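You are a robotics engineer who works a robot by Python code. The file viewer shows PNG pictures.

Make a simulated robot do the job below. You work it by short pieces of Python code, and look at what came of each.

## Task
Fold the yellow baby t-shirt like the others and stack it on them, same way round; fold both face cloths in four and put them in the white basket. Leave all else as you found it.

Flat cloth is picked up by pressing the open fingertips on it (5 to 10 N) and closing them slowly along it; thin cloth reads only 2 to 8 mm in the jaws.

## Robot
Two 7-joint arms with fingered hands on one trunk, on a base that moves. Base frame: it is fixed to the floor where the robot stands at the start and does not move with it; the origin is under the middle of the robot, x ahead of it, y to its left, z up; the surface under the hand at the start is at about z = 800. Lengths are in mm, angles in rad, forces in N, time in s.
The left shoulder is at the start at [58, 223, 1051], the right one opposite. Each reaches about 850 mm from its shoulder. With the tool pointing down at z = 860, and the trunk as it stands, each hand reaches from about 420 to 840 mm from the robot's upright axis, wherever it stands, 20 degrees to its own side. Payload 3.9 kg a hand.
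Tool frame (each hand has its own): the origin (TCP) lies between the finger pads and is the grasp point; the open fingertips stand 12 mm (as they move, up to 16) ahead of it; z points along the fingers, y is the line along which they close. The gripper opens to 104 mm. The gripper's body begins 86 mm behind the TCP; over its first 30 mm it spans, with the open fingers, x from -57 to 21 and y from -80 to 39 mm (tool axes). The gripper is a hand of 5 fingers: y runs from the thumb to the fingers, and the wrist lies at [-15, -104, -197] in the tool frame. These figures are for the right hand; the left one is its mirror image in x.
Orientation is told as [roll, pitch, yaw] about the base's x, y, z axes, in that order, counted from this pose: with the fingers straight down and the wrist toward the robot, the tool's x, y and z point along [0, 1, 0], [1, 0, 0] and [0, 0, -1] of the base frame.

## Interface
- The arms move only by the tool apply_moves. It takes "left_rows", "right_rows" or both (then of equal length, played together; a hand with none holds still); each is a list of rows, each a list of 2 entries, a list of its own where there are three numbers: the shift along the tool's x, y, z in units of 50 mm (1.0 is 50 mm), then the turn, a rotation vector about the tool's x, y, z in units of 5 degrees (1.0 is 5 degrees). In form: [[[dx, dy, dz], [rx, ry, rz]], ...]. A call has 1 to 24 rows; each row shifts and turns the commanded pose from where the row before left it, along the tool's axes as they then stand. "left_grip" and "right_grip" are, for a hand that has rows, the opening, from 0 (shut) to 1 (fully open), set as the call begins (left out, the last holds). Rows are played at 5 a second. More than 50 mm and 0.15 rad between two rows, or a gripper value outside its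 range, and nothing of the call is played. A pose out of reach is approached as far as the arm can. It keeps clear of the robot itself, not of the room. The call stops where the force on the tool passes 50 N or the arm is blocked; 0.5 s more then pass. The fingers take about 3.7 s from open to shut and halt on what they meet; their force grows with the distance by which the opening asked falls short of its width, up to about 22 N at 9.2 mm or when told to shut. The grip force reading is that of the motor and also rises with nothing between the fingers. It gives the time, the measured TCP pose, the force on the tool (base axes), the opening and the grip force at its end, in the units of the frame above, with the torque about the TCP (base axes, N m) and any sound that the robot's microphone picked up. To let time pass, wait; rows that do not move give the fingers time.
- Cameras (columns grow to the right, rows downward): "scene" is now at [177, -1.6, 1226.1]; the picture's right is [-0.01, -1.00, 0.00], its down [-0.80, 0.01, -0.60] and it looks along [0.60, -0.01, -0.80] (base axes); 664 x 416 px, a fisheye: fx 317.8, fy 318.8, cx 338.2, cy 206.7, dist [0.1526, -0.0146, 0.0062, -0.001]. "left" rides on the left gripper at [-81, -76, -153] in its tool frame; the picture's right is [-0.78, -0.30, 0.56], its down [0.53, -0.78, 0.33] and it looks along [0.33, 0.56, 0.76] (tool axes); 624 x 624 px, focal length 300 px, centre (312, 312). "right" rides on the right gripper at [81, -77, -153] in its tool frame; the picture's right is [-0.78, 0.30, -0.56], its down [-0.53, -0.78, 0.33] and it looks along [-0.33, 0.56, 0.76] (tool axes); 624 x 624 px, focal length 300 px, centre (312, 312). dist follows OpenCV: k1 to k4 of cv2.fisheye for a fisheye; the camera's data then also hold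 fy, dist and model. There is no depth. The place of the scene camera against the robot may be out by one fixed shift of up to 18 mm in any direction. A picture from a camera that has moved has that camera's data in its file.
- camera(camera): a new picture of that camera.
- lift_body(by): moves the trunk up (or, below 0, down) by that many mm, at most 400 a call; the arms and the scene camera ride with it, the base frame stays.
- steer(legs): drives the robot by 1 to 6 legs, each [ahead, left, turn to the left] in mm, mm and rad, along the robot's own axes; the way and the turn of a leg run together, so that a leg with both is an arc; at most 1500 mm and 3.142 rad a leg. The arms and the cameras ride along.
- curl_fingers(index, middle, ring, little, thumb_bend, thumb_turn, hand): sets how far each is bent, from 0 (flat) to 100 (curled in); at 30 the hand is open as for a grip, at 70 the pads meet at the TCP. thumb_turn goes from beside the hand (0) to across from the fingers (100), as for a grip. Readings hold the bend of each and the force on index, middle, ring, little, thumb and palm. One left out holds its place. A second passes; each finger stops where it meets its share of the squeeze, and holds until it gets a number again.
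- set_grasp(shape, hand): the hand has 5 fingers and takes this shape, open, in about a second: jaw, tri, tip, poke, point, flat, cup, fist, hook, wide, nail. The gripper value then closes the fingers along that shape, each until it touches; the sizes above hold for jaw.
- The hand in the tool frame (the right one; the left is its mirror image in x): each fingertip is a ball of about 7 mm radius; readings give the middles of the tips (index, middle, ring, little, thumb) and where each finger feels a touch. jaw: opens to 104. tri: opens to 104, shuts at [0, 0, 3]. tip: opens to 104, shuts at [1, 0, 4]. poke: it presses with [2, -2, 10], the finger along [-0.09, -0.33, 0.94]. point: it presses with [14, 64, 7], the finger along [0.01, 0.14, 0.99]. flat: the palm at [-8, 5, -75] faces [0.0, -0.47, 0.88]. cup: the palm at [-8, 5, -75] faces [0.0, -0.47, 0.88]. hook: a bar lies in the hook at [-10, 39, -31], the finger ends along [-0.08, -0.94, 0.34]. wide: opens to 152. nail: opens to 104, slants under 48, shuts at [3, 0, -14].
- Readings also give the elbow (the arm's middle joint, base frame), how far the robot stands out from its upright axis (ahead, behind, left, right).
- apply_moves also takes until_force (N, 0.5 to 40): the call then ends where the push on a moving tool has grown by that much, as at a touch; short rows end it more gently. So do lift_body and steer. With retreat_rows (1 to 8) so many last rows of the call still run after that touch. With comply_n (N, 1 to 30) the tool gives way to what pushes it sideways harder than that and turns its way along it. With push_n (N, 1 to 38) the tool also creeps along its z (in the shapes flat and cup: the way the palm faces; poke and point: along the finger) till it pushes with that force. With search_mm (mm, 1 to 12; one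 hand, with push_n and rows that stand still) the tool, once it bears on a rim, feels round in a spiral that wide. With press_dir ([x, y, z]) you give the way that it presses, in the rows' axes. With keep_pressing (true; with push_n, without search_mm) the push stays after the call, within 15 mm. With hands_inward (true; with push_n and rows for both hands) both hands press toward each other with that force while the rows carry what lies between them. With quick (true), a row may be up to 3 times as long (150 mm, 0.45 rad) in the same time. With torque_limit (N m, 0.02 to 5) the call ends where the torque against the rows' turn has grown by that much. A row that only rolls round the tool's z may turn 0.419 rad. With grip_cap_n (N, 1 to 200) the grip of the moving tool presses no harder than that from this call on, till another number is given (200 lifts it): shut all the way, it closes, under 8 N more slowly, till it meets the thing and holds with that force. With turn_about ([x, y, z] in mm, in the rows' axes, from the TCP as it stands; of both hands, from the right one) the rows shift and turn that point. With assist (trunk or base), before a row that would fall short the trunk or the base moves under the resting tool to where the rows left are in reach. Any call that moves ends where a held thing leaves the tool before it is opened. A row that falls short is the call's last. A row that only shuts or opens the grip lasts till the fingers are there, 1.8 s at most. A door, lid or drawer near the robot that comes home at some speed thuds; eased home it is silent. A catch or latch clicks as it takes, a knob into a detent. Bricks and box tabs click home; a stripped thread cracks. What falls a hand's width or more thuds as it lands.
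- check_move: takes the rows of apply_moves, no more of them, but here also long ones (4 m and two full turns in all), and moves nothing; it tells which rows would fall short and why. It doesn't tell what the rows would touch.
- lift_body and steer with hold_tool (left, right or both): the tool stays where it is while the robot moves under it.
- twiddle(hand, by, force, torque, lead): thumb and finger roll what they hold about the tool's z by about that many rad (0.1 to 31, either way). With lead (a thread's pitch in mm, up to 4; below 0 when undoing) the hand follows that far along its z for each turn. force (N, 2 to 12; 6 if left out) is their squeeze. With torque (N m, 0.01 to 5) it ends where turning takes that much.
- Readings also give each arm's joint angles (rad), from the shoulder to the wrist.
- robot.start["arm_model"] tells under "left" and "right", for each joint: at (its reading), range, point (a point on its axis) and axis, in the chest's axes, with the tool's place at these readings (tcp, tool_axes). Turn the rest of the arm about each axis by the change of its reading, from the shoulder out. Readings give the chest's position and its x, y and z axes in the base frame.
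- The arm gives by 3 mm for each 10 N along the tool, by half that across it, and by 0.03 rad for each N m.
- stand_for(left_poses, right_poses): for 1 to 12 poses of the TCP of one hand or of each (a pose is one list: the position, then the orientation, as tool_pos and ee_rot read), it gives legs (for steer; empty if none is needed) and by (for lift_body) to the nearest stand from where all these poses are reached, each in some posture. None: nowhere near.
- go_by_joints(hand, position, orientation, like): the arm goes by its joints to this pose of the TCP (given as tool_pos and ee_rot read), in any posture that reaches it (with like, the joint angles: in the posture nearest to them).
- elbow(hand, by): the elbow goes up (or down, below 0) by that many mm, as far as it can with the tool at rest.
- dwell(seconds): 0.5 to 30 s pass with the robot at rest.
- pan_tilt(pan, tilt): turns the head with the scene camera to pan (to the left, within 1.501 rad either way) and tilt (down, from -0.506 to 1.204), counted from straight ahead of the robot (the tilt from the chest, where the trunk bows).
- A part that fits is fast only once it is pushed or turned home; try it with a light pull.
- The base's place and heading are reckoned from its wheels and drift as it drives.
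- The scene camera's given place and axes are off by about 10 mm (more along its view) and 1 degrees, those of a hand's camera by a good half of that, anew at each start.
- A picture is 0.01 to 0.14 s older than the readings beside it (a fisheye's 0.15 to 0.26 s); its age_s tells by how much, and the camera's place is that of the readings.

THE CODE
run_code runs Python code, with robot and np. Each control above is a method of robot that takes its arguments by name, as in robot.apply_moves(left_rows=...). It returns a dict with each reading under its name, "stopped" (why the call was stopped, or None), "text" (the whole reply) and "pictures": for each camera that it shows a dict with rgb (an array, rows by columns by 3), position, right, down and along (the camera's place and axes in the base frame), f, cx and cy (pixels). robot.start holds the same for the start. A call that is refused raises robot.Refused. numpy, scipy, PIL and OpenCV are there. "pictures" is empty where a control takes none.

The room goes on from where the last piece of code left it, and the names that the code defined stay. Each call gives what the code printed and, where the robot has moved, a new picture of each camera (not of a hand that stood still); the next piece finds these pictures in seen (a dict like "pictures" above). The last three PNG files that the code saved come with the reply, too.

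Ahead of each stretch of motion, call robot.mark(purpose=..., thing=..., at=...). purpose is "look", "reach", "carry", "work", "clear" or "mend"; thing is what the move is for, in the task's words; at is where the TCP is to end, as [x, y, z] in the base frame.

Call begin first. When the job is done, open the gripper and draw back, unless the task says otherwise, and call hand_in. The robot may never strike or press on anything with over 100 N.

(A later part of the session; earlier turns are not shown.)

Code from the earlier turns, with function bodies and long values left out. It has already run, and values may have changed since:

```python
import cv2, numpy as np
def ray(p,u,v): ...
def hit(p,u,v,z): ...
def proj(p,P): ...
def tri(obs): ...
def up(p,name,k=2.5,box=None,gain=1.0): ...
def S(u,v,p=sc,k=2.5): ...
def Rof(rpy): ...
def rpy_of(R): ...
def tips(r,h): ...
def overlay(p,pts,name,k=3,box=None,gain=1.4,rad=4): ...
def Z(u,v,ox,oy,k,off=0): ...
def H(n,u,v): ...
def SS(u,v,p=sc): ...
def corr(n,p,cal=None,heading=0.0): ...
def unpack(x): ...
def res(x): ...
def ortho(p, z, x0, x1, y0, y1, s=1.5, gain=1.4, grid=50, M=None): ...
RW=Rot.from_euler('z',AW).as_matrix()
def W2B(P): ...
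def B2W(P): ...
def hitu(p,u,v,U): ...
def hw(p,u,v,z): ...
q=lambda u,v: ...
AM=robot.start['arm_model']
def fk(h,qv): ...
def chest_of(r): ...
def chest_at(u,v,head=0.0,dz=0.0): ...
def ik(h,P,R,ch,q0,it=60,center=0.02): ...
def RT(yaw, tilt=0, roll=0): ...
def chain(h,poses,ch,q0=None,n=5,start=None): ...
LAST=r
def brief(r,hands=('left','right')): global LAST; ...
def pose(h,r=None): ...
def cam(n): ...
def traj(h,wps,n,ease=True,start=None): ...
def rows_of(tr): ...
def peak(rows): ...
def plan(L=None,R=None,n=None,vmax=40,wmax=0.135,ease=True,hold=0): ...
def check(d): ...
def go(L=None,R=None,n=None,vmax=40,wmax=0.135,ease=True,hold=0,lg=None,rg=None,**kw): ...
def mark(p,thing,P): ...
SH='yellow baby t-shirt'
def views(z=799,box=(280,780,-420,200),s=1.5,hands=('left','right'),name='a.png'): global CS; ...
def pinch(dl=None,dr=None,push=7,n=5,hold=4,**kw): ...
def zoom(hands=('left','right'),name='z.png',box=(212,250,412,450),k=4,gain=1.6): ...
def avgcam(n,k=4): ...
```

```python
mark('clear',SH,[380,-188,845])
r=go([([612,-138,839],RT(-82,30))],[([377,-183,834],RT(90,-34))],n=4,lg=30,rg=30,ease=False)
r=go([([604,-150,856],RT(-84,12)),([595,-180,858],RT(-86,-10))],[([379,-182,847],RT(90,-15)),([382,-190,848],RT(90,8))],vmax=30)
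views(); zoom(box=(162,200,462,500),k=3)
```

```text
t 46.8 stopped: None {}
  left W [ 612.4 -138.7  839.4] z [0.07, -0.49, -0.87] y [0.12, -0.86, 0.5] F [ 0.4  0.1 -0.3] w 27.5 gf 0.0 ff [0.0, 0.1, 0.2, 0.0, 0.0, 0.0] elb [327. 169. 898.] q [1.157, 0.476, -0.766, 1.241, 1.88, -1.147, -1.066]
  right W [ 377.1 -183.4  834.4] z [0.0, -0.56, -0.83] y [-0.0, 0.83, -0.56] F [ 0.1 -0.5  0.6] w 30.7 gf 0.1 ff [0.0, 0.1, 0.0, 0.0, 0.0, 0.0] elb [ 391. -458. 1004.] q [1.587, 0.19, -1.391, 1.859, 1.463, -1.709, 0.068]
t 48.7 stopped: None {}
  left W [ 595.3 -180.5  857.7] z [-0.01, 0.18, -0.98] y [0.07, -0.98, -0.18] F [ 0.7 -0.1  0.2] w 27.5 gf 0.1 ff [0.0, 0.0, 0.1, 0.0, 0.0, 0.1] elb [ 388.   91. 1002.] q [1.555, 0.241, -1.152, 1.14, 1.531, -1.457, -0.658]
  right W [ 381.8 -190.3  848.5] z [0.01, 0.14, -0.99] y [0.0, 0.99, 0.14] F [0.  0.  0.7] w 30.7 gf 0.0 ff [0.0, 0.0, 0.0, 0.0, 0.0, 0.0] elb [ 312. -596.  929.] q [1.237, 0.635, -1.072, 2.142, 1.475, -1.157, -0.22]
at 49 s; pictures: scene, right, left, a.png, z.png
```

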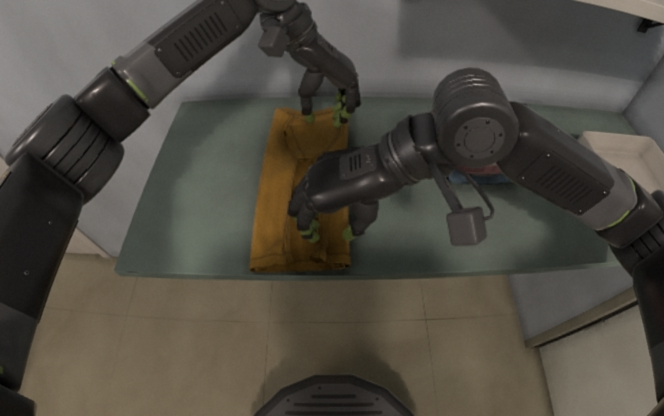

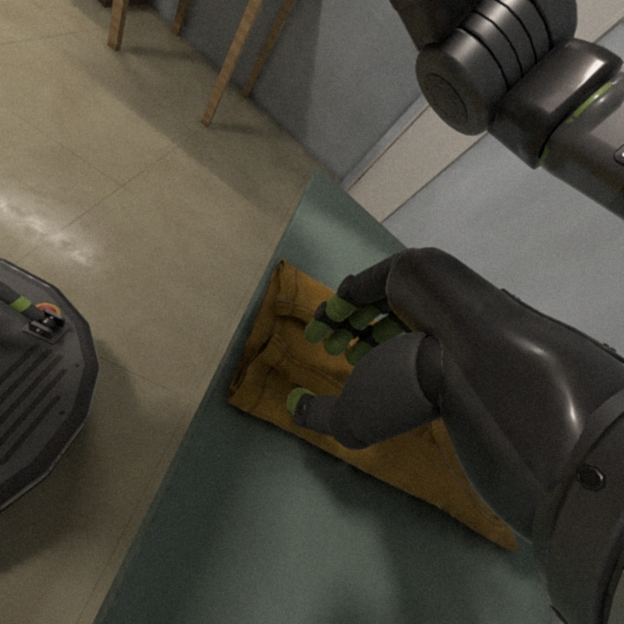

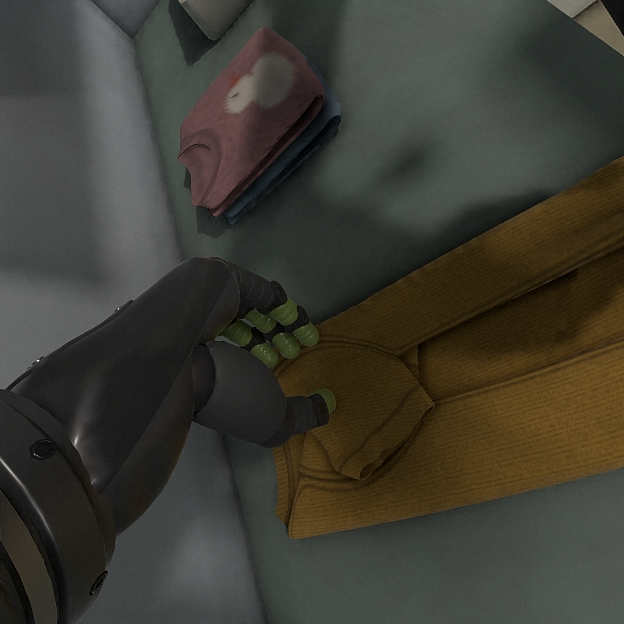

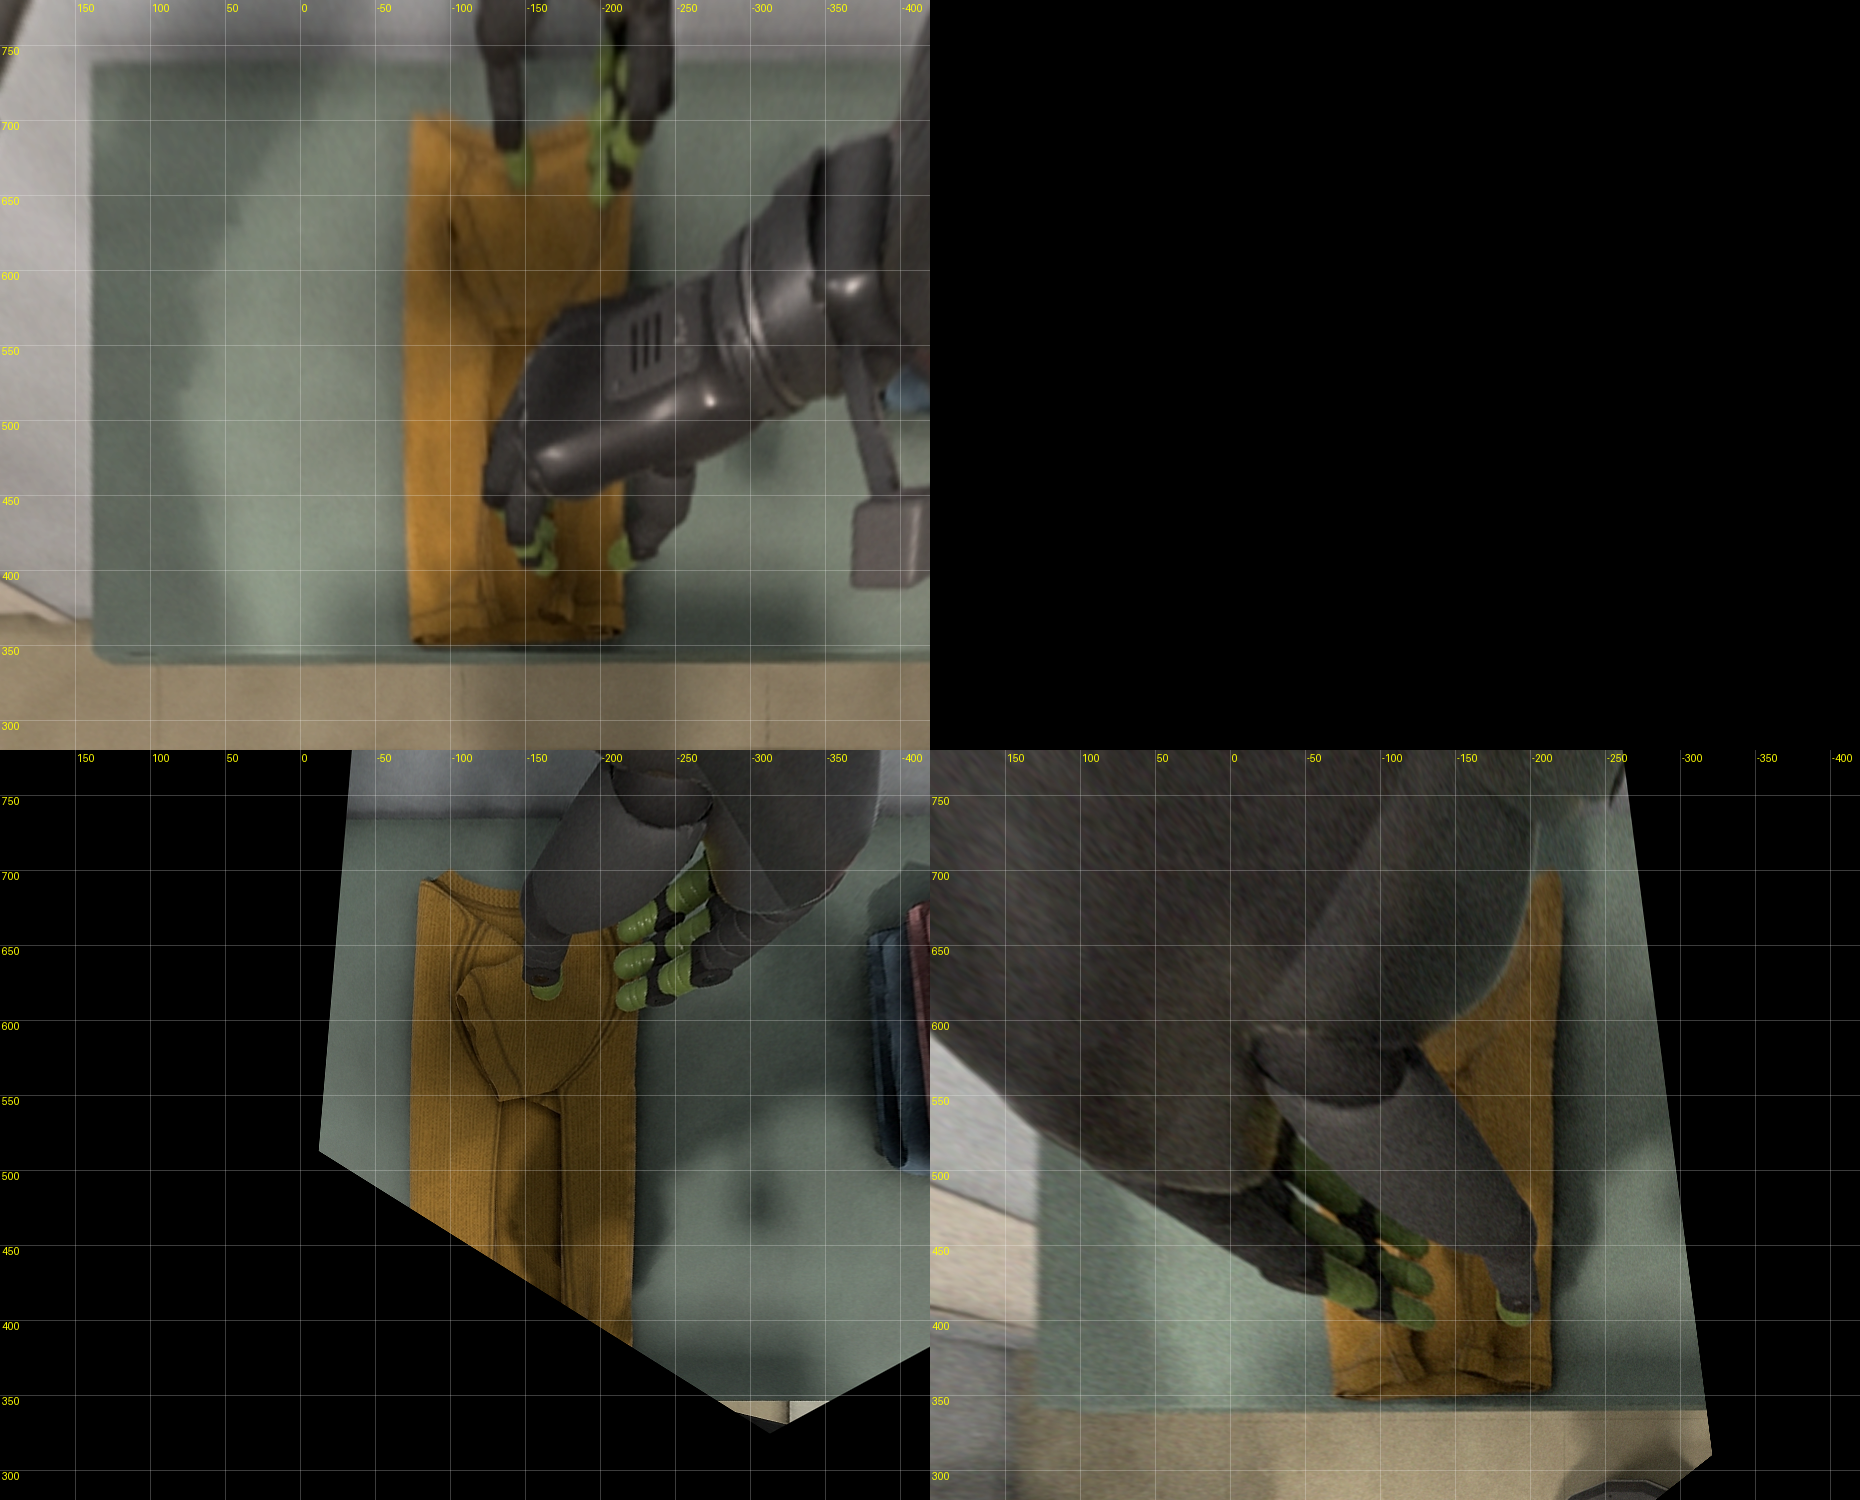

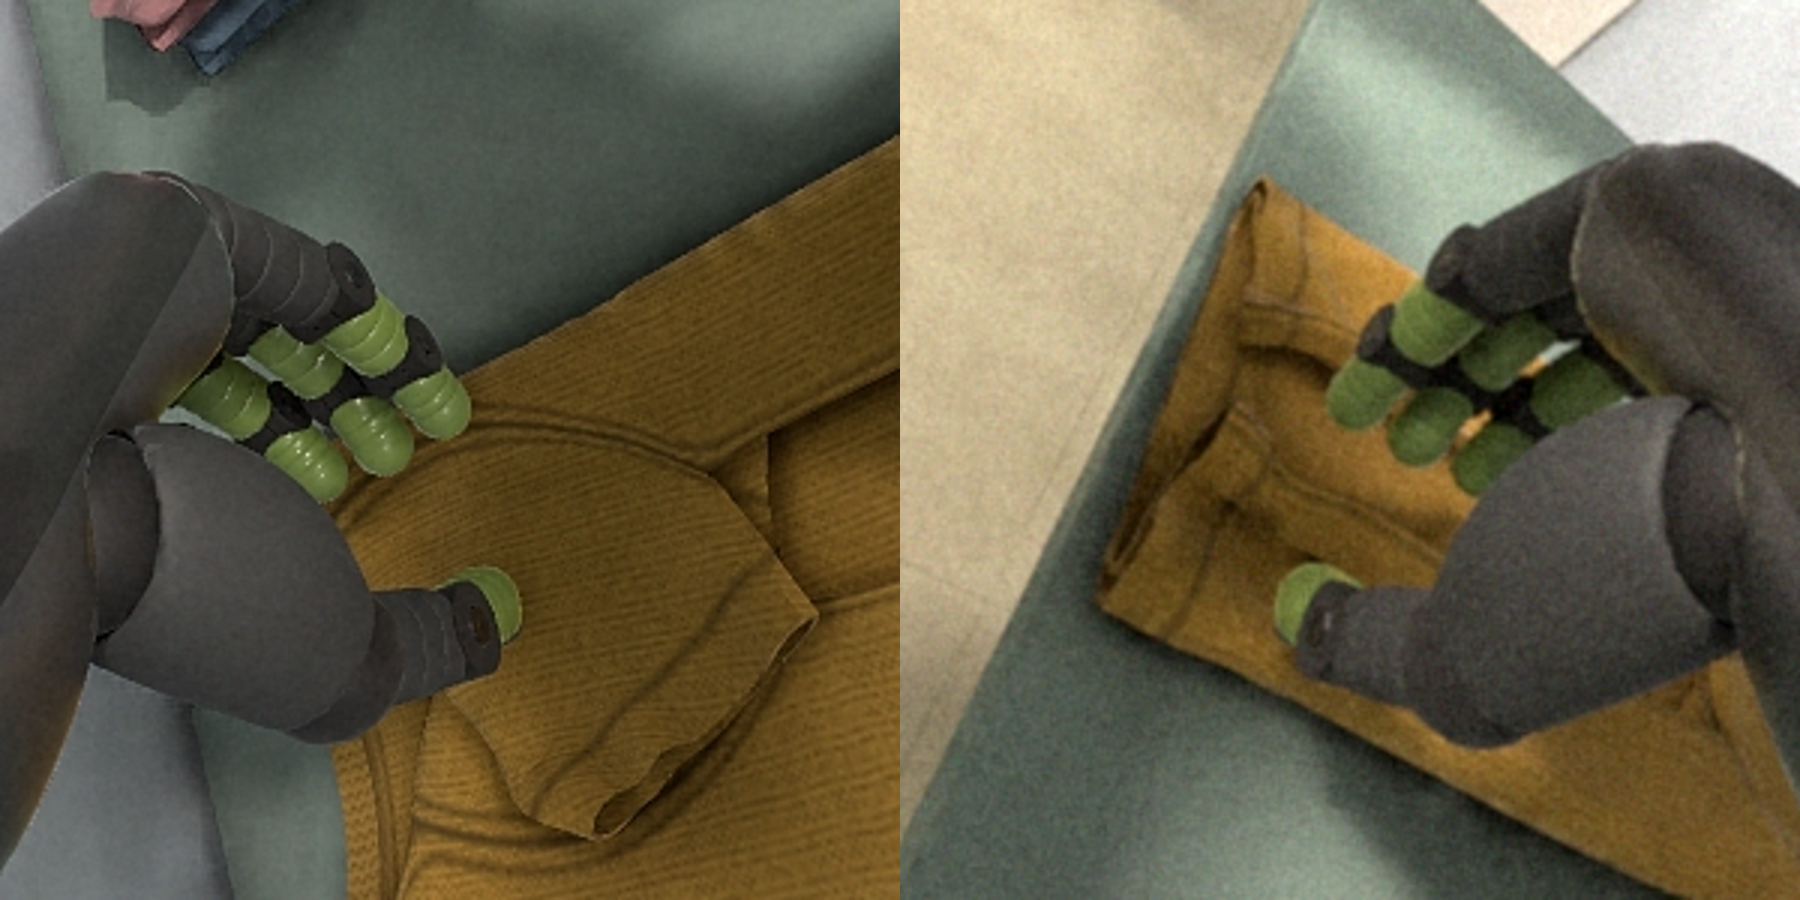

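```python
print(B2W(RT(35,0,12)[:,2]),B2W(RT(-35,0,-12)[:,2]))
ql=LAST['left_joint angles']; qr=LAST['right_joint angles']
for ur,vr,dz in ((10,-188,150),(-40,-188,100),(-20,-188,200)):
    ch=chest_at(ur,vr,0,dz); print('stand',ur,vr,dz)
    chain('left',[([368,-92,813],RT(-40,0,-12)),([500,-92,950],RT(-35,0,-12)),([680,-92,830],RT(-35,20,-12))],ch,q0=ql)
    chain('right',[([368,-196,813],RT(40,0,12)),([500,-196,950],RT(35,0,12)),([680,-196,830],RT(35,20,12)),([550,-144,900],RT(100)),([540,-144,815],RT(180,-8)),([540,-144,1000],RT(170,-15)),([480,-230,1020],RT(80,0)),([520,-400,1010],RT(0,70)),([640,-455,985],RT(0,75)),([505,-450,850],RT(0,45))],ch,q0=qr)
```

```text
[-0.1  0.2 -1. ] [-0.1 -0.2 -1. ]
stand 10 -188 150
left [368 -92 813] err 0 0.00 marg 0.32 j4 elb [ 191.  289. 1032.] wr [ 324.   18. 1003.] [ 0.8  0.9 -1.2  2.2  0.7 -0.9  0.6]
left [500 -92 950] err 0 0.00 marg 0.55 j4 elb [ 277.  258. 1081.] wr [ 446.   14. 1140.] [ 1.2  0.8 -1.1  2.   1.1 -1.1  0.5]
left [680 -92 830] err 0 0.00 marg 0.88 j2 elb [ 306.  171. 1020.] wr [578.  47. 973.] [ 1.1  0.5 -1.   1.1  1.5 -0.5 -0.4]
right [ 368 -196  813] err 0 0.00 marg 0.38 j4 elb [ 225. -591.  976.] wr [ 324. -306. 1003.] [ 0.8  0.6 -1.2  2.1  0.6 -1.1  0.7]
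right [ 500 -196  950] err 0 0.00 marg 0.61 j4 elb [ 316. -558. 1044.] wr [ 446. -302. 1140.] [ 1.1  0.5 -1.   1.9  0.9 -1.3  0.6]
right [ 680 -196  830] err 0 0.00 marg 0.71 j2 elb [ 322. -493. 1010.] wr [ 578. -335.  973.] [ 1.1  0.3 -1.   1.1  1.2 -0.5 -0.2]
right [ 550 -144  900] err 0 0.00 marg 0.61 j2 elb [ 370. -459. 1082.] wr [ 583. -244. 1097.] [ 1.3  0.2 -1.2  1.1  1.6 -1.3 -1. ]
right [ 540 -144  815] err 6 0.02 marg 0.01 j2 elb [ 349. -266. 1111.] wr [ 608. -133. 1028.] [ 1.4 -0.4 -1.7  0.1  1.8 -1.7 -2.6]
right [ 540 -144 1000] err 0 0.00 marg 0.26 j6 elb [ 393. -366. 1214.] wr [ 592. -138. 1218.] [ 1.8 -0.1 -1.6  0.8  2.  -1.7 -2. ]
right [ 480 -230 1020] err 0 0.00 marg 0.68 j4 elb [ 333. -602. 1221.] wr [ 477. -335. 1217.] [ 1.8  0.7 -1.6  1.8  1.8 -0.9 -0.3]
right [ 520 -400 1010] err 0 0.00 marg 0.31 j4 elb [ 151. -675. 1025.] wr [ 299. -415.  979.] [ 0.6  1.  -1.1  2.2 -1.2 -1.2  1.8]
right [ 640 -455  985] err 0 0.00 marg 0.78 j7 elb [ 194. -652. 1017.] wr [ 422. -470.  935.] [ 0.7  0.9 -1.1  1.7 -1.3 -0.9  2.2]
right [ 505 -450  850] err 0 0.00 marg 0.48 j4 elb [ 130. -689. 1039.] wr [ 292. -465.  916.] [ 0.5  1.1 -1.1  2.  -0.9 -1.   1.9]
stand -40 -188 100
left [368 -92 813] err 0 0.00 marg 0.38 j4 elb [ 175.  282. 1001.] wr [ 324.   18. 1003.] [ 0.9  0.9 -1.2  2.1  0.9 -0.9  0.5]
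left [500 -92 950] err 0 0.00 marg 0.74 j4 elb [ 259.  237. 1056.] wr [ 446.   14. 1140.] [ 1.3  0.7 -1.   1.8  1.3 -1.2  0.4]
left [680 -92 830] err 0 0.00 marg 0.76 j2 elb [289. 136. 996.] wr [578.  47. 973.] [ 1.2  0.4 -0.9  0.9  1.6 -0.7 -0.6]
right [ 368 -196  813] err 0 0.00 marg 0.44 j4 elb [ 216. -585.  956.] wr [ 324. -306. 1003.] [ 0.9  0.6 -1.2  2.1  0.8 -1.1  0.7]
right [ 500 -196  950] err 0 0.00 marg 0.72 j6 elb [ 295. -542. 1034.] wr [ 446. -302. 1140.] [ 1.3  0.5 -1.   1.7  1.1 -1.3  0.5]
right [ 680 -196  830] err 0 0.00 marg 0.59 j2 elb [ 302. -458.  993.] wr [ 578. -335.  973.] [ 1.2  0.2 -0.9  0.8  1.4 -0.6 -0.4]
right [ 550 -144  900] err 0 0.00 marg 0.47 j2 elb [ 335. -415. 1065.] wr [ 583. -244. 1097.] [ 1.4  0.1 -1.1  0.8  1.6 -1.4 -1.1]
right [ 540 -144  815] err 27 0.07 marg 0.04 j2 elb [ 310. -275. 1090.] wr [ 579. -146. 1035.] [ 1.5 -0.4 -1.4  0.1  1.6 -1.8 -2.6]
right [ 540 -144 1000] err 5 0.01 marg 0.02 j2 elb [ 313. -271. 1186.] wr [ 585. -141. 1218.] [ 1.9 -0.4 -1.8  0.1  2.2 -1.9 -2.4]
right [ 480 -230 1020] err 117 0.68 marg 0.00 j2 elb [ 311. -265. 1170.] wr [ 593. -155. 1193.] [ 1.8 -0.4 -1.8  0.   2.4 -1.9 -1.3]
right [ 520 -400 1010] err 405 1.43 marg 0.00 j4 elb [ 272. -618. 1162.] wr [ 516. -798. 1148.] [ 1.7  0.7  0.5  0.   1.9 -1.8 -3. ]
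right [ 640 -455  985] err 456 1.72 marg 0.00 j1 elb [ 285. -580. 1237.] wr [ 531. -749. 1292.] [-1.2  2.6  2.6  0.   2.9 -2.  -2.9]
right [ 505 -450  850] err 431 1.72 marg 0.00 j1 elb [ 292. -574. 1229.] wr [ 534. -746. 1287.] [-1.2  2.6  1.9  0.   2.8 -2.  -2.2]
stand -20 -188 200
left [368 -92 813] err 0 0.00 marg 0.53 j4 elb [ 167.  270. 1061.] wr [ 324.   18. 1003.] [ 0.7  0.9 -1.2  2.   0.7 -0.8  0.5]
left [500 -92 950] err 0 0.00 marg 0.72 j4 elb [ 250.  243. 1111.] wr [ 446.   14. 1140.] [ 1.1  0.7 -1.1  1.8  1.1 -1.   0.4]
left [680 -92 830] err 0 0.00 marg 0.64 j4 elb [ 295.  109. 1060.] wr [578.  47. 973.] [ 1.1  0.3 -0.9  0.7  1.7 -0.6 -0.9]
right [ 368 -196  813] err 0 0.00 marg 0.59 j4 elb [ 190. -578. 1013.] wr [ 324. -306. 1003.] [ 0.7  0.6 -1.2  1.9  0.6 -0.9  0.6]
right [ 500 -196  950] err 0 0.00 marg 0.77 j4 elb [ 280. -547. 1077.] wr [ 446. -302. 1140.] [ 1.1  0.5 -1.   1.7  0.9 -1.1  0.5]
right [ 680 -196  830] err 0 0.00 marg 0.51 j2 elb [ 305. -431. 1061.] wr [ 578. -335.  973.] [ 1.1  0.1 -0.9  0.6  1.6 -0.5 -0.8]
right [ 550 -144  900] err 0 0.00 marg 0.49 j2 elb [ 337. -420. 1116.] wr [ 583. -244. 1097.] [ 1.3  0.1 -1.1  0.9  1.6 -1.3 -1.2]
right [ 540 -144  815] err 33 0.08 marg 0.05 j2 elb [ 318. -279. 1141.] wr [ 572. -148. 1041.] [ 1.4 -0.4 -1.5  0.2  1.5 -1.6 -2.6]
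right [ 540 -144 1000] err 0 0.00 marg 0.20 j2 elb [ 354. -325. 1234.] wr [ 592. -138. 1218.] [ 1.7 -0.2 -1.6  0.5  1.9 -1.8 -2.2]
right [ 480 -230 1020] err 0 0.00 marg 0.81 j4 elb [ 312. -590. 1227.] wr [ 477. -335. 1217.] [ 1.7  0.6 -1.6  1.7  1.7 -0.9 -0.4]
right [ 520 -400 1010] err 0 0.00 marg 0.52 j4 elb [  29. -551.  954.] wr [ 299. -415.  979.] [ 0.1  0.5 -0.4  2.  -1.5 -0.5  1.8]
right [ 640 -455  985] err 0 0.00 marg 0.55 j7 elb [ 139. -568.  981.] wr [ 422. -470.  935.] [ 0.5  0.5 -0.5  1.4 -1.9 -0.6  2.5]
right [ 505 -450  850] err 0 0.00 marg 0.72 j4 elb [  15. -576.  968.] wr [ 292. -465.  916.] [ 0.   0.5 -0.3  1.8 -1.  -0.4  1.5]
at 49 s; pictures: none, as the robot has not moved
```

```python
def dbox(P,lo,hi): return np.linalg.norm(np.maximum(0,np.maximum(np.array(lo)-P,P-np.array(hi))),axis=-1)
def dseg(P,a,b):
    a,b=np.array(a,float),np.array(b,float); t=np.clip((P-a)@(b-a)/((b-a)@(b-a)),0,1); return np.linalg.norm(P-a-t[...,None]*(b-a),axis=-1)
OBS={'shelf':lambda P:dbox(P,(506,-842,1106),(740,-302,1131)),
 'strut':lambda P:np.minimum(dseg(P,(735,-320,1022),(600,-320,1100)),dseg(P,(735,-822,1022),(600,-822,1100)))-6,
 'brk':lambda P:np.minimum(dbox(P,(545,-332,1095),(740,-308,1108)),dbox(P,(545,-835,1095),(740,-810,1108))),
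 'wall':lambda P:738-P[...,0],'side':lambda P:P[...,1]+932,
 'counter':lambda P:dbox(P,(343,-932,775),(740,140,800)),
 'basket':lambda P:dbox(P,(398,-860,800),(600,-675,865)),
 'stack':lambda P:dbox(P,(490,-535,800),(680,-368,833))}
def hand_spheres(h,P,R,w=10):
    sx=1 if h=='right' else -1
    L=[((-15,-104,-197),60,'wrist'),((-15,-70,-152),38,'cuff'),((81,-77,-153),30,'cam'),((-2,-28,-100),27,'palm'),((-34,-24,-104),25,'palm'),
       ((8,24,-86),16,'knuck'),((-44,22,-92),16,'knuck'),((6,28+w*.3,-45),12,'pip'),((-26,28+w*.3,-48),12,'pip'),((0,-38-w*.1,-68),19,'thb'),((0,-18-w*.4,-25),11,'thb2')]
    Rw=RW.T@R
    return [(np.array(P)+Rw@(np.array(c)*[sx,1,1]),rad,n) for c,rad,n in L]
def clear(h,tr,ch=None,q0=None,w=10,skip=(),verbose=True):
    ch=ch or chest_of(LAST); qv=np.array(q0 if q0 is not None else LAST[h+'_joint angles']); lo,hi=np.array(AM[h]['range']).T
    best={}; worst=(0,0); mg=(9,0,0)
    for i,(P,R) in enumerate(tr):
        qv,err,ea,pts=ik(h,W2B(P),R,ch,qv)
        if err>worst[0]: worst=(round(err,1),i)
        m=np.minimum(qv-lo,hi-qv)
        if m.min()<mg[0]: mg=(round(m.min(),2),'j%d'%(m.argmin()+1),i)
        sp=hand_spheres(h,P,R,w)+[(pts[3]+(pts[5]-pts[3])*t,42,'fore') for t in (.25,.5,.75)]+[(pts[3],62,'elbow')]
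        for k,f in OBS.items():
            if k in skip: continue
            for c,rad,n in sp:
                d=float(f(c))-rad
                if d<best.get(k,(1e9,))[0]: best[k]=(round(d),n,i)
    if verbose: print(h,'ik',worst,'margin',mg,{k:v for k,v in best.items() if v[0]<60},'elbow end',pts[3].round())
    return qv
mark('reach',SH,[382,-190,848])
r=brief(robot.lift_body(by=150,hold_tool='both'))
print(r['chest position'],r['chest axes'],r['trunk travel left (down, up)'])
Lw=[([500,-110,870],RT(-60,0,-6)),([390,-92,850],RT(-40,0,-12)),([369,-94,830],RT(-38,0,-12))]
Rw=[([372,-198,850],RT(45,0,10)),([369,-195,830],RT(38,0,12))]
clear('left',traj('left',Lw,12)); clear('right',traj('right',Rw,12)); check(plan(Lw,Rw))
views()
```

```text
t 51.5 stopped: None {}
  left W [ 594.9 -181.3  857. ] z [-0.01, 0.17, -0.98] y [0.07, -0.98, -0.18] F [ 0.8 -0.1 -0.3] w 27.5 gf 0.0 ff [0.0, 0.0, 0.0, 0.0, 0.0, 0.0] elb [ 339.   32. 1105.] q [1.246, 0.063, -1.229, 0.658, 1.511, -1.222, -1.031]
  right W [ 381.6 -190.9  847.1] z [0.0, 0.14, -0.99] y [0.0, 0.99, 0.14] F [ 0.  -0.3  0.7] w 30.7 gf 0.0 ff [0.1, 0.0, 0.0, 0.0, 0.0, 0.0] elb [ 245. -585. 1034.] q [0.894, 0.604, -1.26, 1.813, 1.408, -0.899, -0.6]
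[26.8, -190.3, 1209.7] [[0.981, 0.193, -0.0198], [-0.193, 0.9812, 0.0007], [0.0196, 0.0032, 0.9998]] [-325.0, 66.0]
left ik (np.float64(0.0), 12) margin (np.float64(0.42), 'j4', 12) {'counter': (43, 'thb2', 12)} elbow end [ 171.  276. 1045.]
right ik (np.float64(0.0), 12) margin (np.float64(0.47), 'j4', 10) {'counter': (43, 'thb2', 12)} elbow end [ 205. -582.  990.]
check: 10 rows [[37.16, 0.12], [10.59, 0.11]] every row is in reach
left fingertips at the last pose, as now bent (base frame): [[396.0, -35.0, 828.0], [404.0, -20.0, 824.0], [413.0, -5.0, 825.0], [421.0, 9.0, 834.0], [359.0, -9.0, 828.0]]
right fingertips at the last pose, as now bent (base frame): [[409.0, -97.0, 828.0], [422.0, -108.0, 825.0], [435.0, -120.0, 825.0], [450.0, -129.0, 834.0], [384.0, -135.0, 828.0]]
at 52 s; pictures: scene, a.png
```

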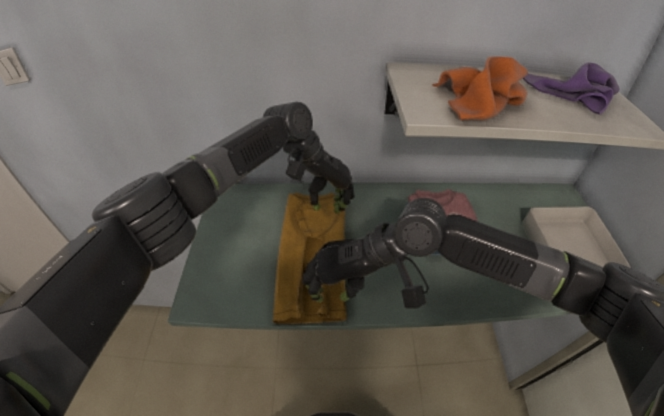

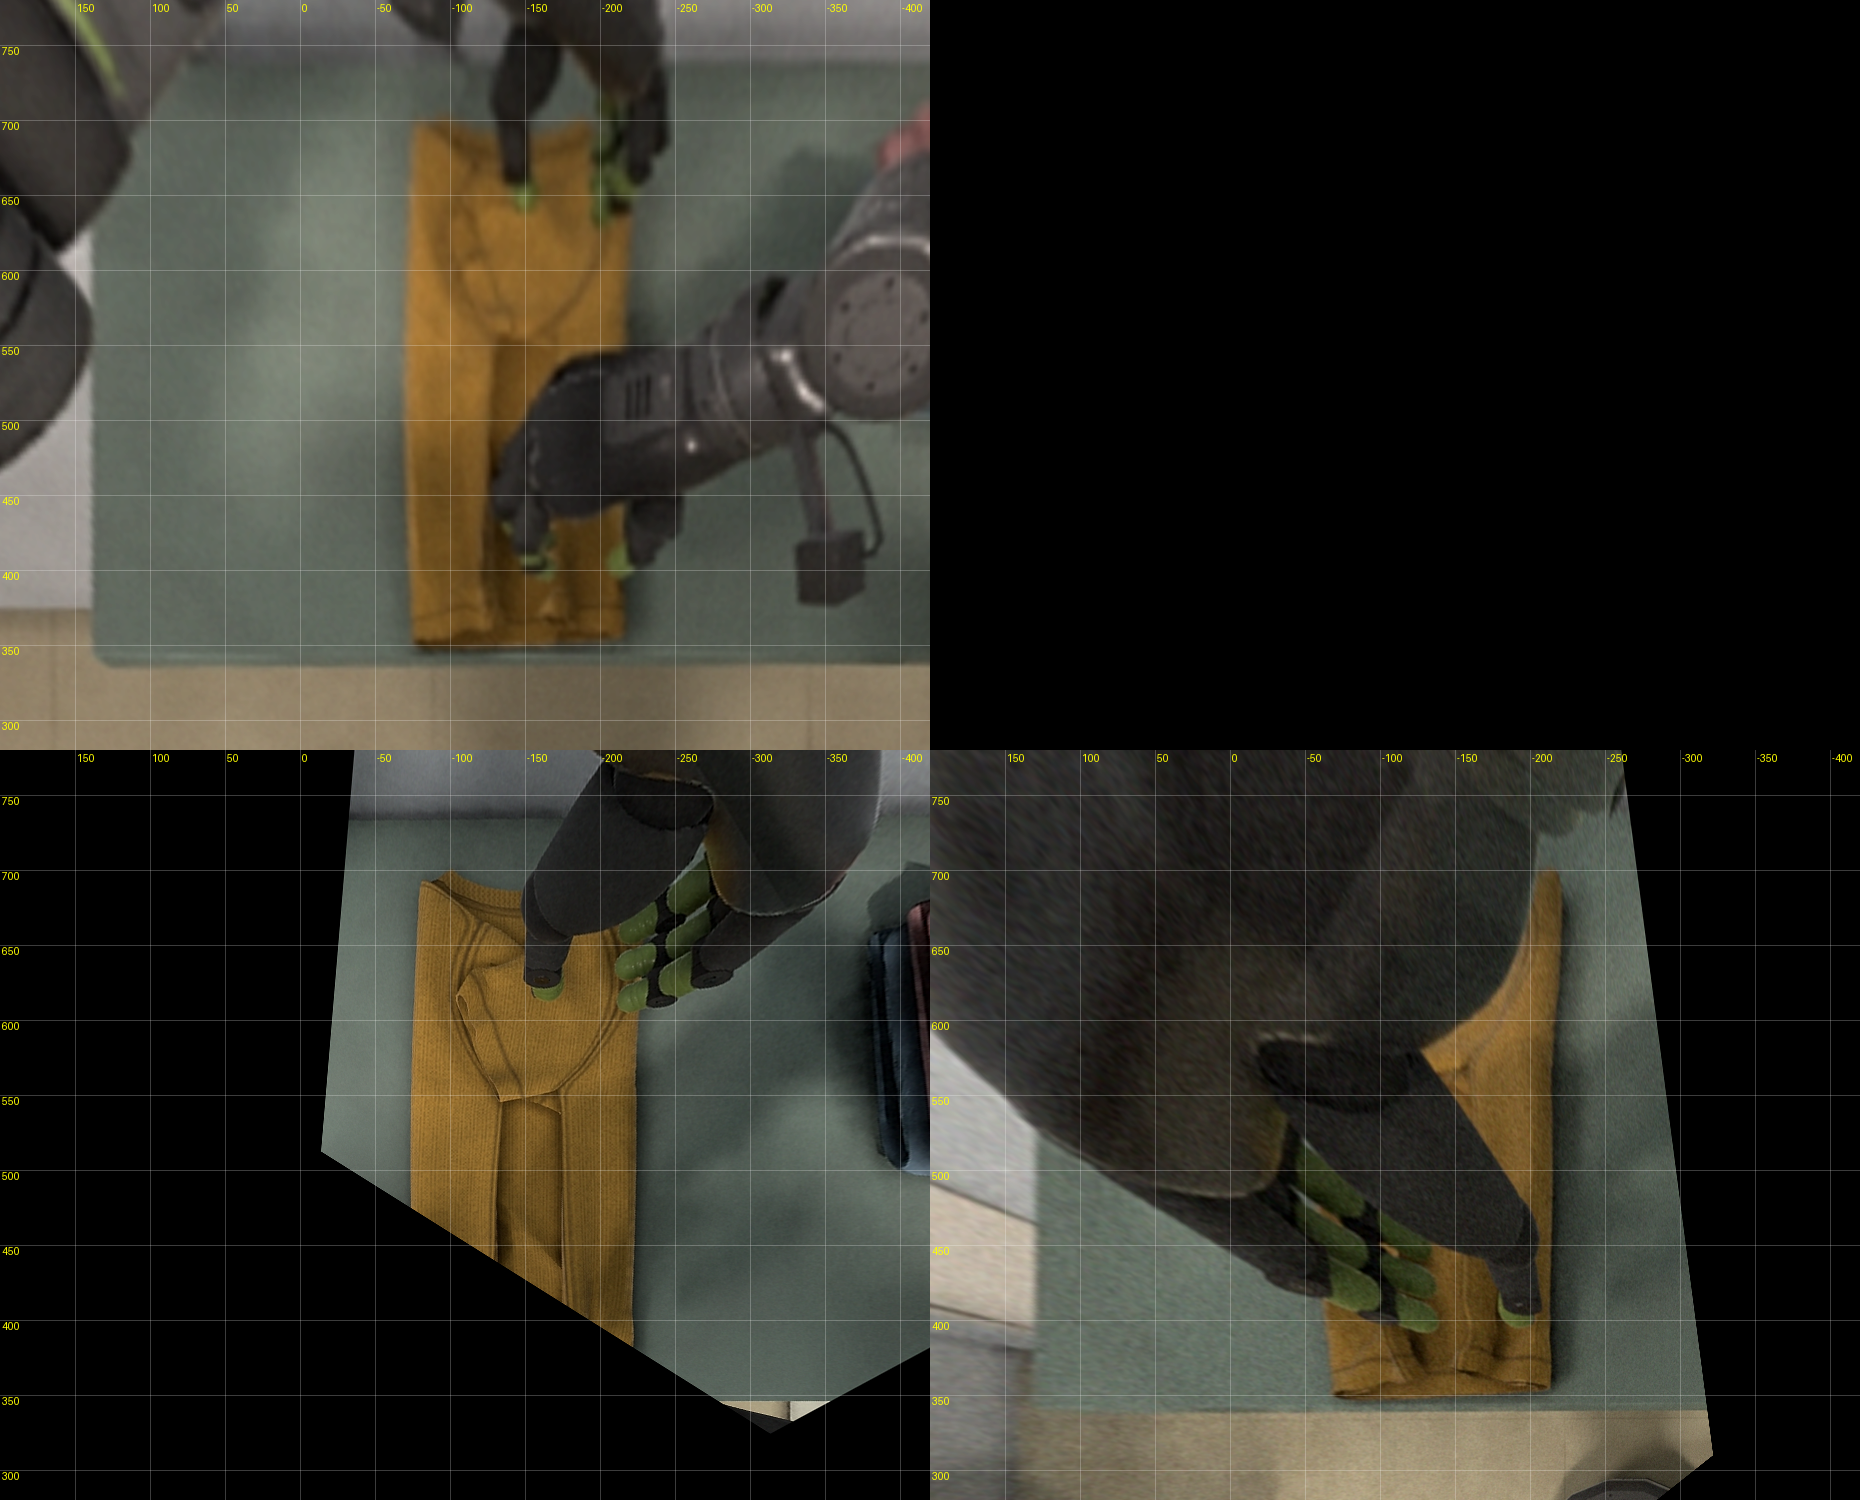

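```python
mark('reach',SH,[370,-195,815])
Lw=[([500,-110,870],RT(-60,0,-6)),([388,-90,852],RT(-40,0,-12)),([367,-93,826],RT(-38,0,-12))]
Rw=[([373,-200,850],RT(45,0,10)),([371,-196,826],RT(38,0,12))]
r=go(Lw,Rw,vmax=34,lg=27,rg=27)
r=go([([367,-93,817],RT(-38,0,-12))],[([371,-196,817],RT(38,0,12))],n=2,hold=6,push_n=8)
print(B2W(tips(r,'left')),B2W(tips(r,'right')))
zoom(box=(162,200,462,500),k=3)
```

```text
t 55.2 stopped: None {}
  left W [367.7 -92.8 826.8] z [-0.12, -0.17, -0.98] y [0.79, -0.62, 0.01] F [0.1 0.2 0.1] w 25.6 gf 0.1 ff [0.1, 0.0, 0.0, 0.0, 0.0, 0.1] elb [ 164.  276. 1039.] q [0.656, 0.897, -1.152, 2.096, 0.796, -0.864, 0.546]
  right W [ 371.1 -195.4  826.8] z [-0.13, 0.16, -0.98] y [0.79, 0.62, -0.0] F [-0.1 -0.2  0.4] w 28.8 gf 0.1 ff [0.0, 0.0, 0.0, 0.0, 0.1, 0.0] elb [ 201. -580.  988.] q [0.658, 0.581, -1.152, 2.016, 0.625, -1.073, 0.644]
t 57.3 stopped: None {}
  left W [367.1 -94.2 816. ] z [-0.12, -0.17, -0.98] y [0.79, -0.62, 0.01] F [1.3 1.3 9.1] w 24.3 gf 0.1 ff [0.0, 0.0, 0.0, 0.0, 0.0, 0.0] elb [ 164.  273. 1034.] q [0.637, 0.883, -1.157, 2.073, 0.768, -0.85, 0.543]
  right W [ 371.2 -194.3  816.6] z [-0.12, 0.17, -0.98] y [0.79, 0.61, 0.01] F [-0.4 -1.5  8.6] w 25.6 gf 0.1 ff [0.0, 0.1, 0.0, 0.0, 0.0, 0.0] elb [ 196. -578.  983.] q [0.632, 0.579, -1.154, 1.993, 0.6, -1.031, 0.642]
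[[ 379.4 -111.7  813.2]
 [ 389.1  -98.2  810.9]
 [ 399.8  -85.3  811.1]
 [ 413.4  -73.6  819.1]
 [ 350.5  -81.3  813. ]] [[ 383.5 -175.8  814.2]
 [ 393.2 -189.4  810.4]
 [ 404.1 -202.2  811.8]
 [ 416.9 -214.   819.8]
 [ 354.1 -207.2  813.3]]
at 57 s; pictures: scene, right, left, z.png
```

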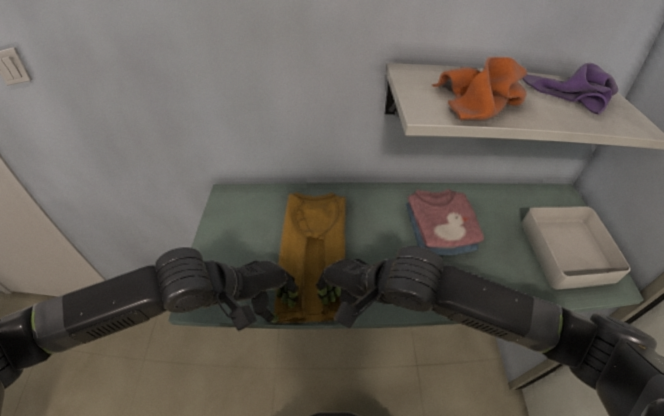

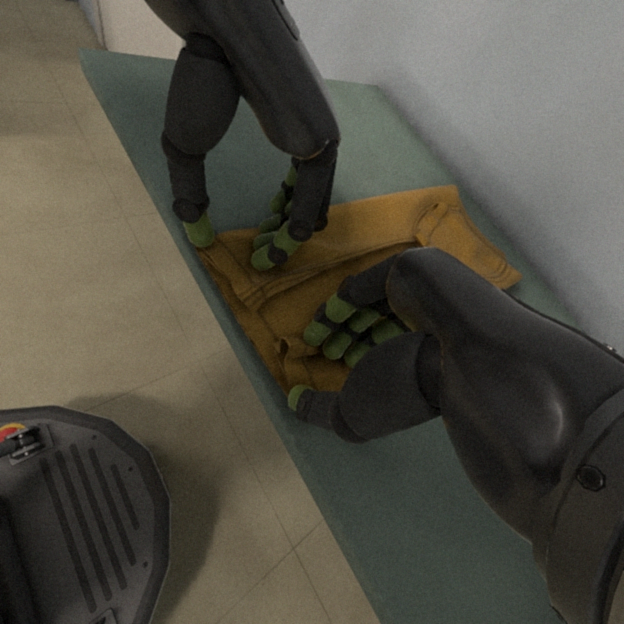

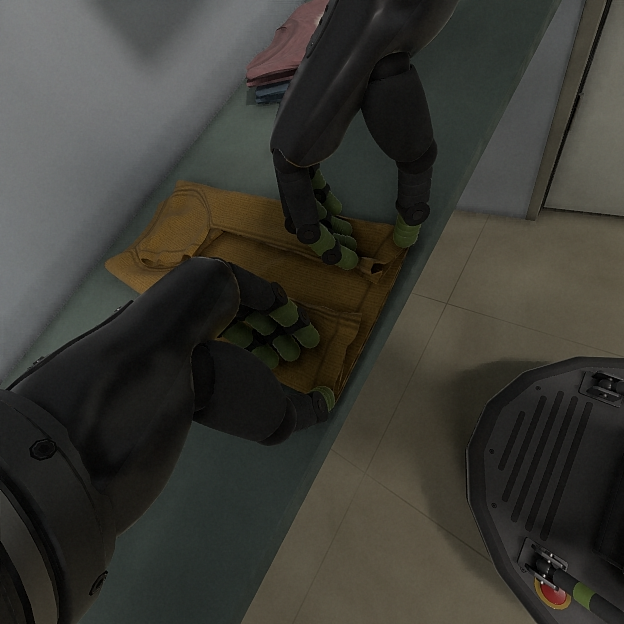

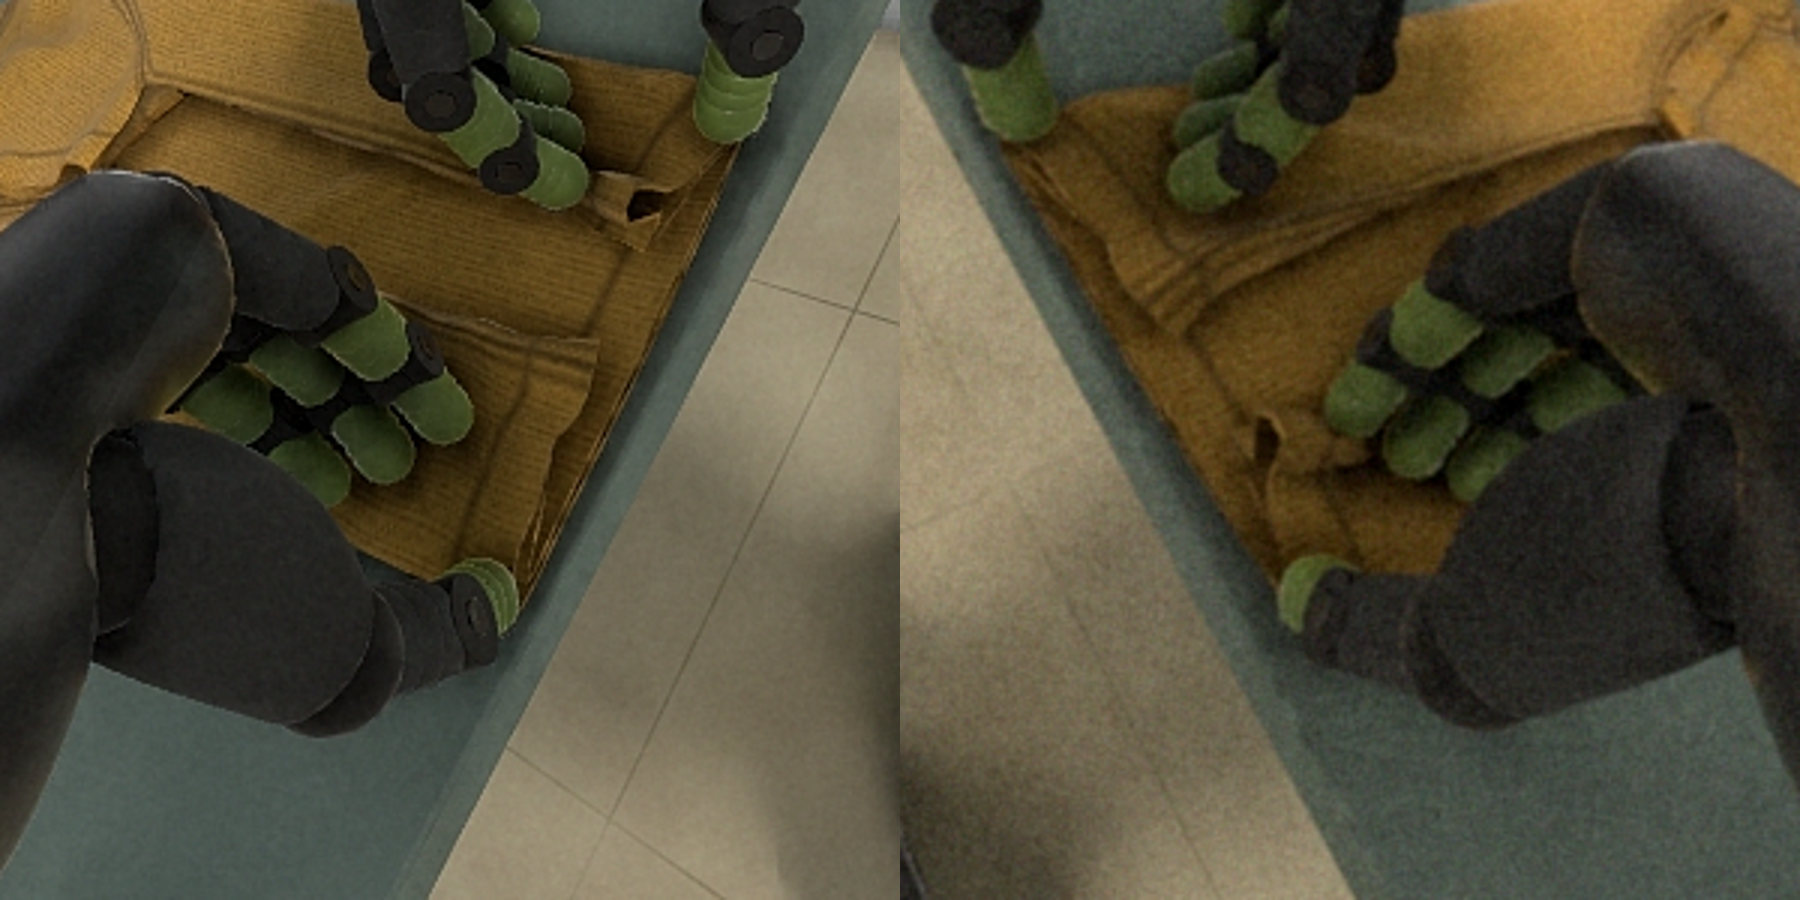

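```python
mark('work',SH,[372,-192,870])
r=pinch(4,4,push=8,n=5,hold=3)
print(r['left_fingertips'],r['right_fingertips'])
r=go([([368,-95,870],RT(-38,3,-12))],[([372,-194,870],RT(38,3,12))],n=5)
views(); zoom(box=(162,150,512,500),k=2.6)
```

```text
t 59.5 stopped: None {}
  left W [369.8 -97.7 814.9] z [-0.13, -0.16, -0.98] y [0.79, -0.62, 0.0] F [ 0.9 -1.5  8.8] w 0.0 gf 22.0 ff [0.0, 0.0, 0.0, 0.1, 0.0, 0.1] elb [ 167.  270. 1032.] q [0.644, 0.867, -1.161, 2.058, 0.777, -0.857, 0.538]
  right W [ 373.8 -191.1  816.5] z [-0.12, 0.17, -0.98] y [0.79, 0.61, 0.01] F [1.2 1.8 7.2] w 0.0 gf 22.5 ff [0.0, 0.0, 0.1, 0.1, 0.2, 0.0] elb [ 198. -576.  983.] q [0.639, 0.569, -1.154, 1.981, 0.609, -1.033, 0.637]
[[-6.3, 1.5, 4.4], [9.3, 2.0, 3.0], [27.0, -0.9, -0.3], [41.7, 1.0, -13.0], [1.5, -0.9, 2.7]] [[8.2, 4.0, 3.8], [-10.0, 3.5, 3.5], [-27.0, -0.2, -0.1], [-42.4, 1.5, -11.9], [-1.2, -5.8, 2.2]]
t 61.1 stopped: None {}
  left W [367.  -93.2 865.4] z [-0.1, -0.19, -0.98] y [0.79, -0.61, 0.04] F [ 0.2 -0.2 -0.2] w 0.0 gf 21.8 ff [0.1, 0.1, 0.0, 0.0, 0.1, 0.1] elb [ 165.  283. 1051.] q [0.684, 0.932, -1.101, 2.185, 0.826, -0.915, 0.583]
  right W [ 372.  -195.4  865.7] z [-0.1, 0.2, -0.98] y [0.79, 0.61, 0.04] F [ 0.  -0.3  0.2] w 0.0 gf 21.7 ff [0.0, 0.1, 0.0, 0.0, 0.1, 0.0] elb [ 204. -585.  995.] q [0.681, 0.604, -1.101, 2.103, 0.651, -1.114, 0.672]
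at 63 s; pictures: scene, right, left, a.png, z.png
```

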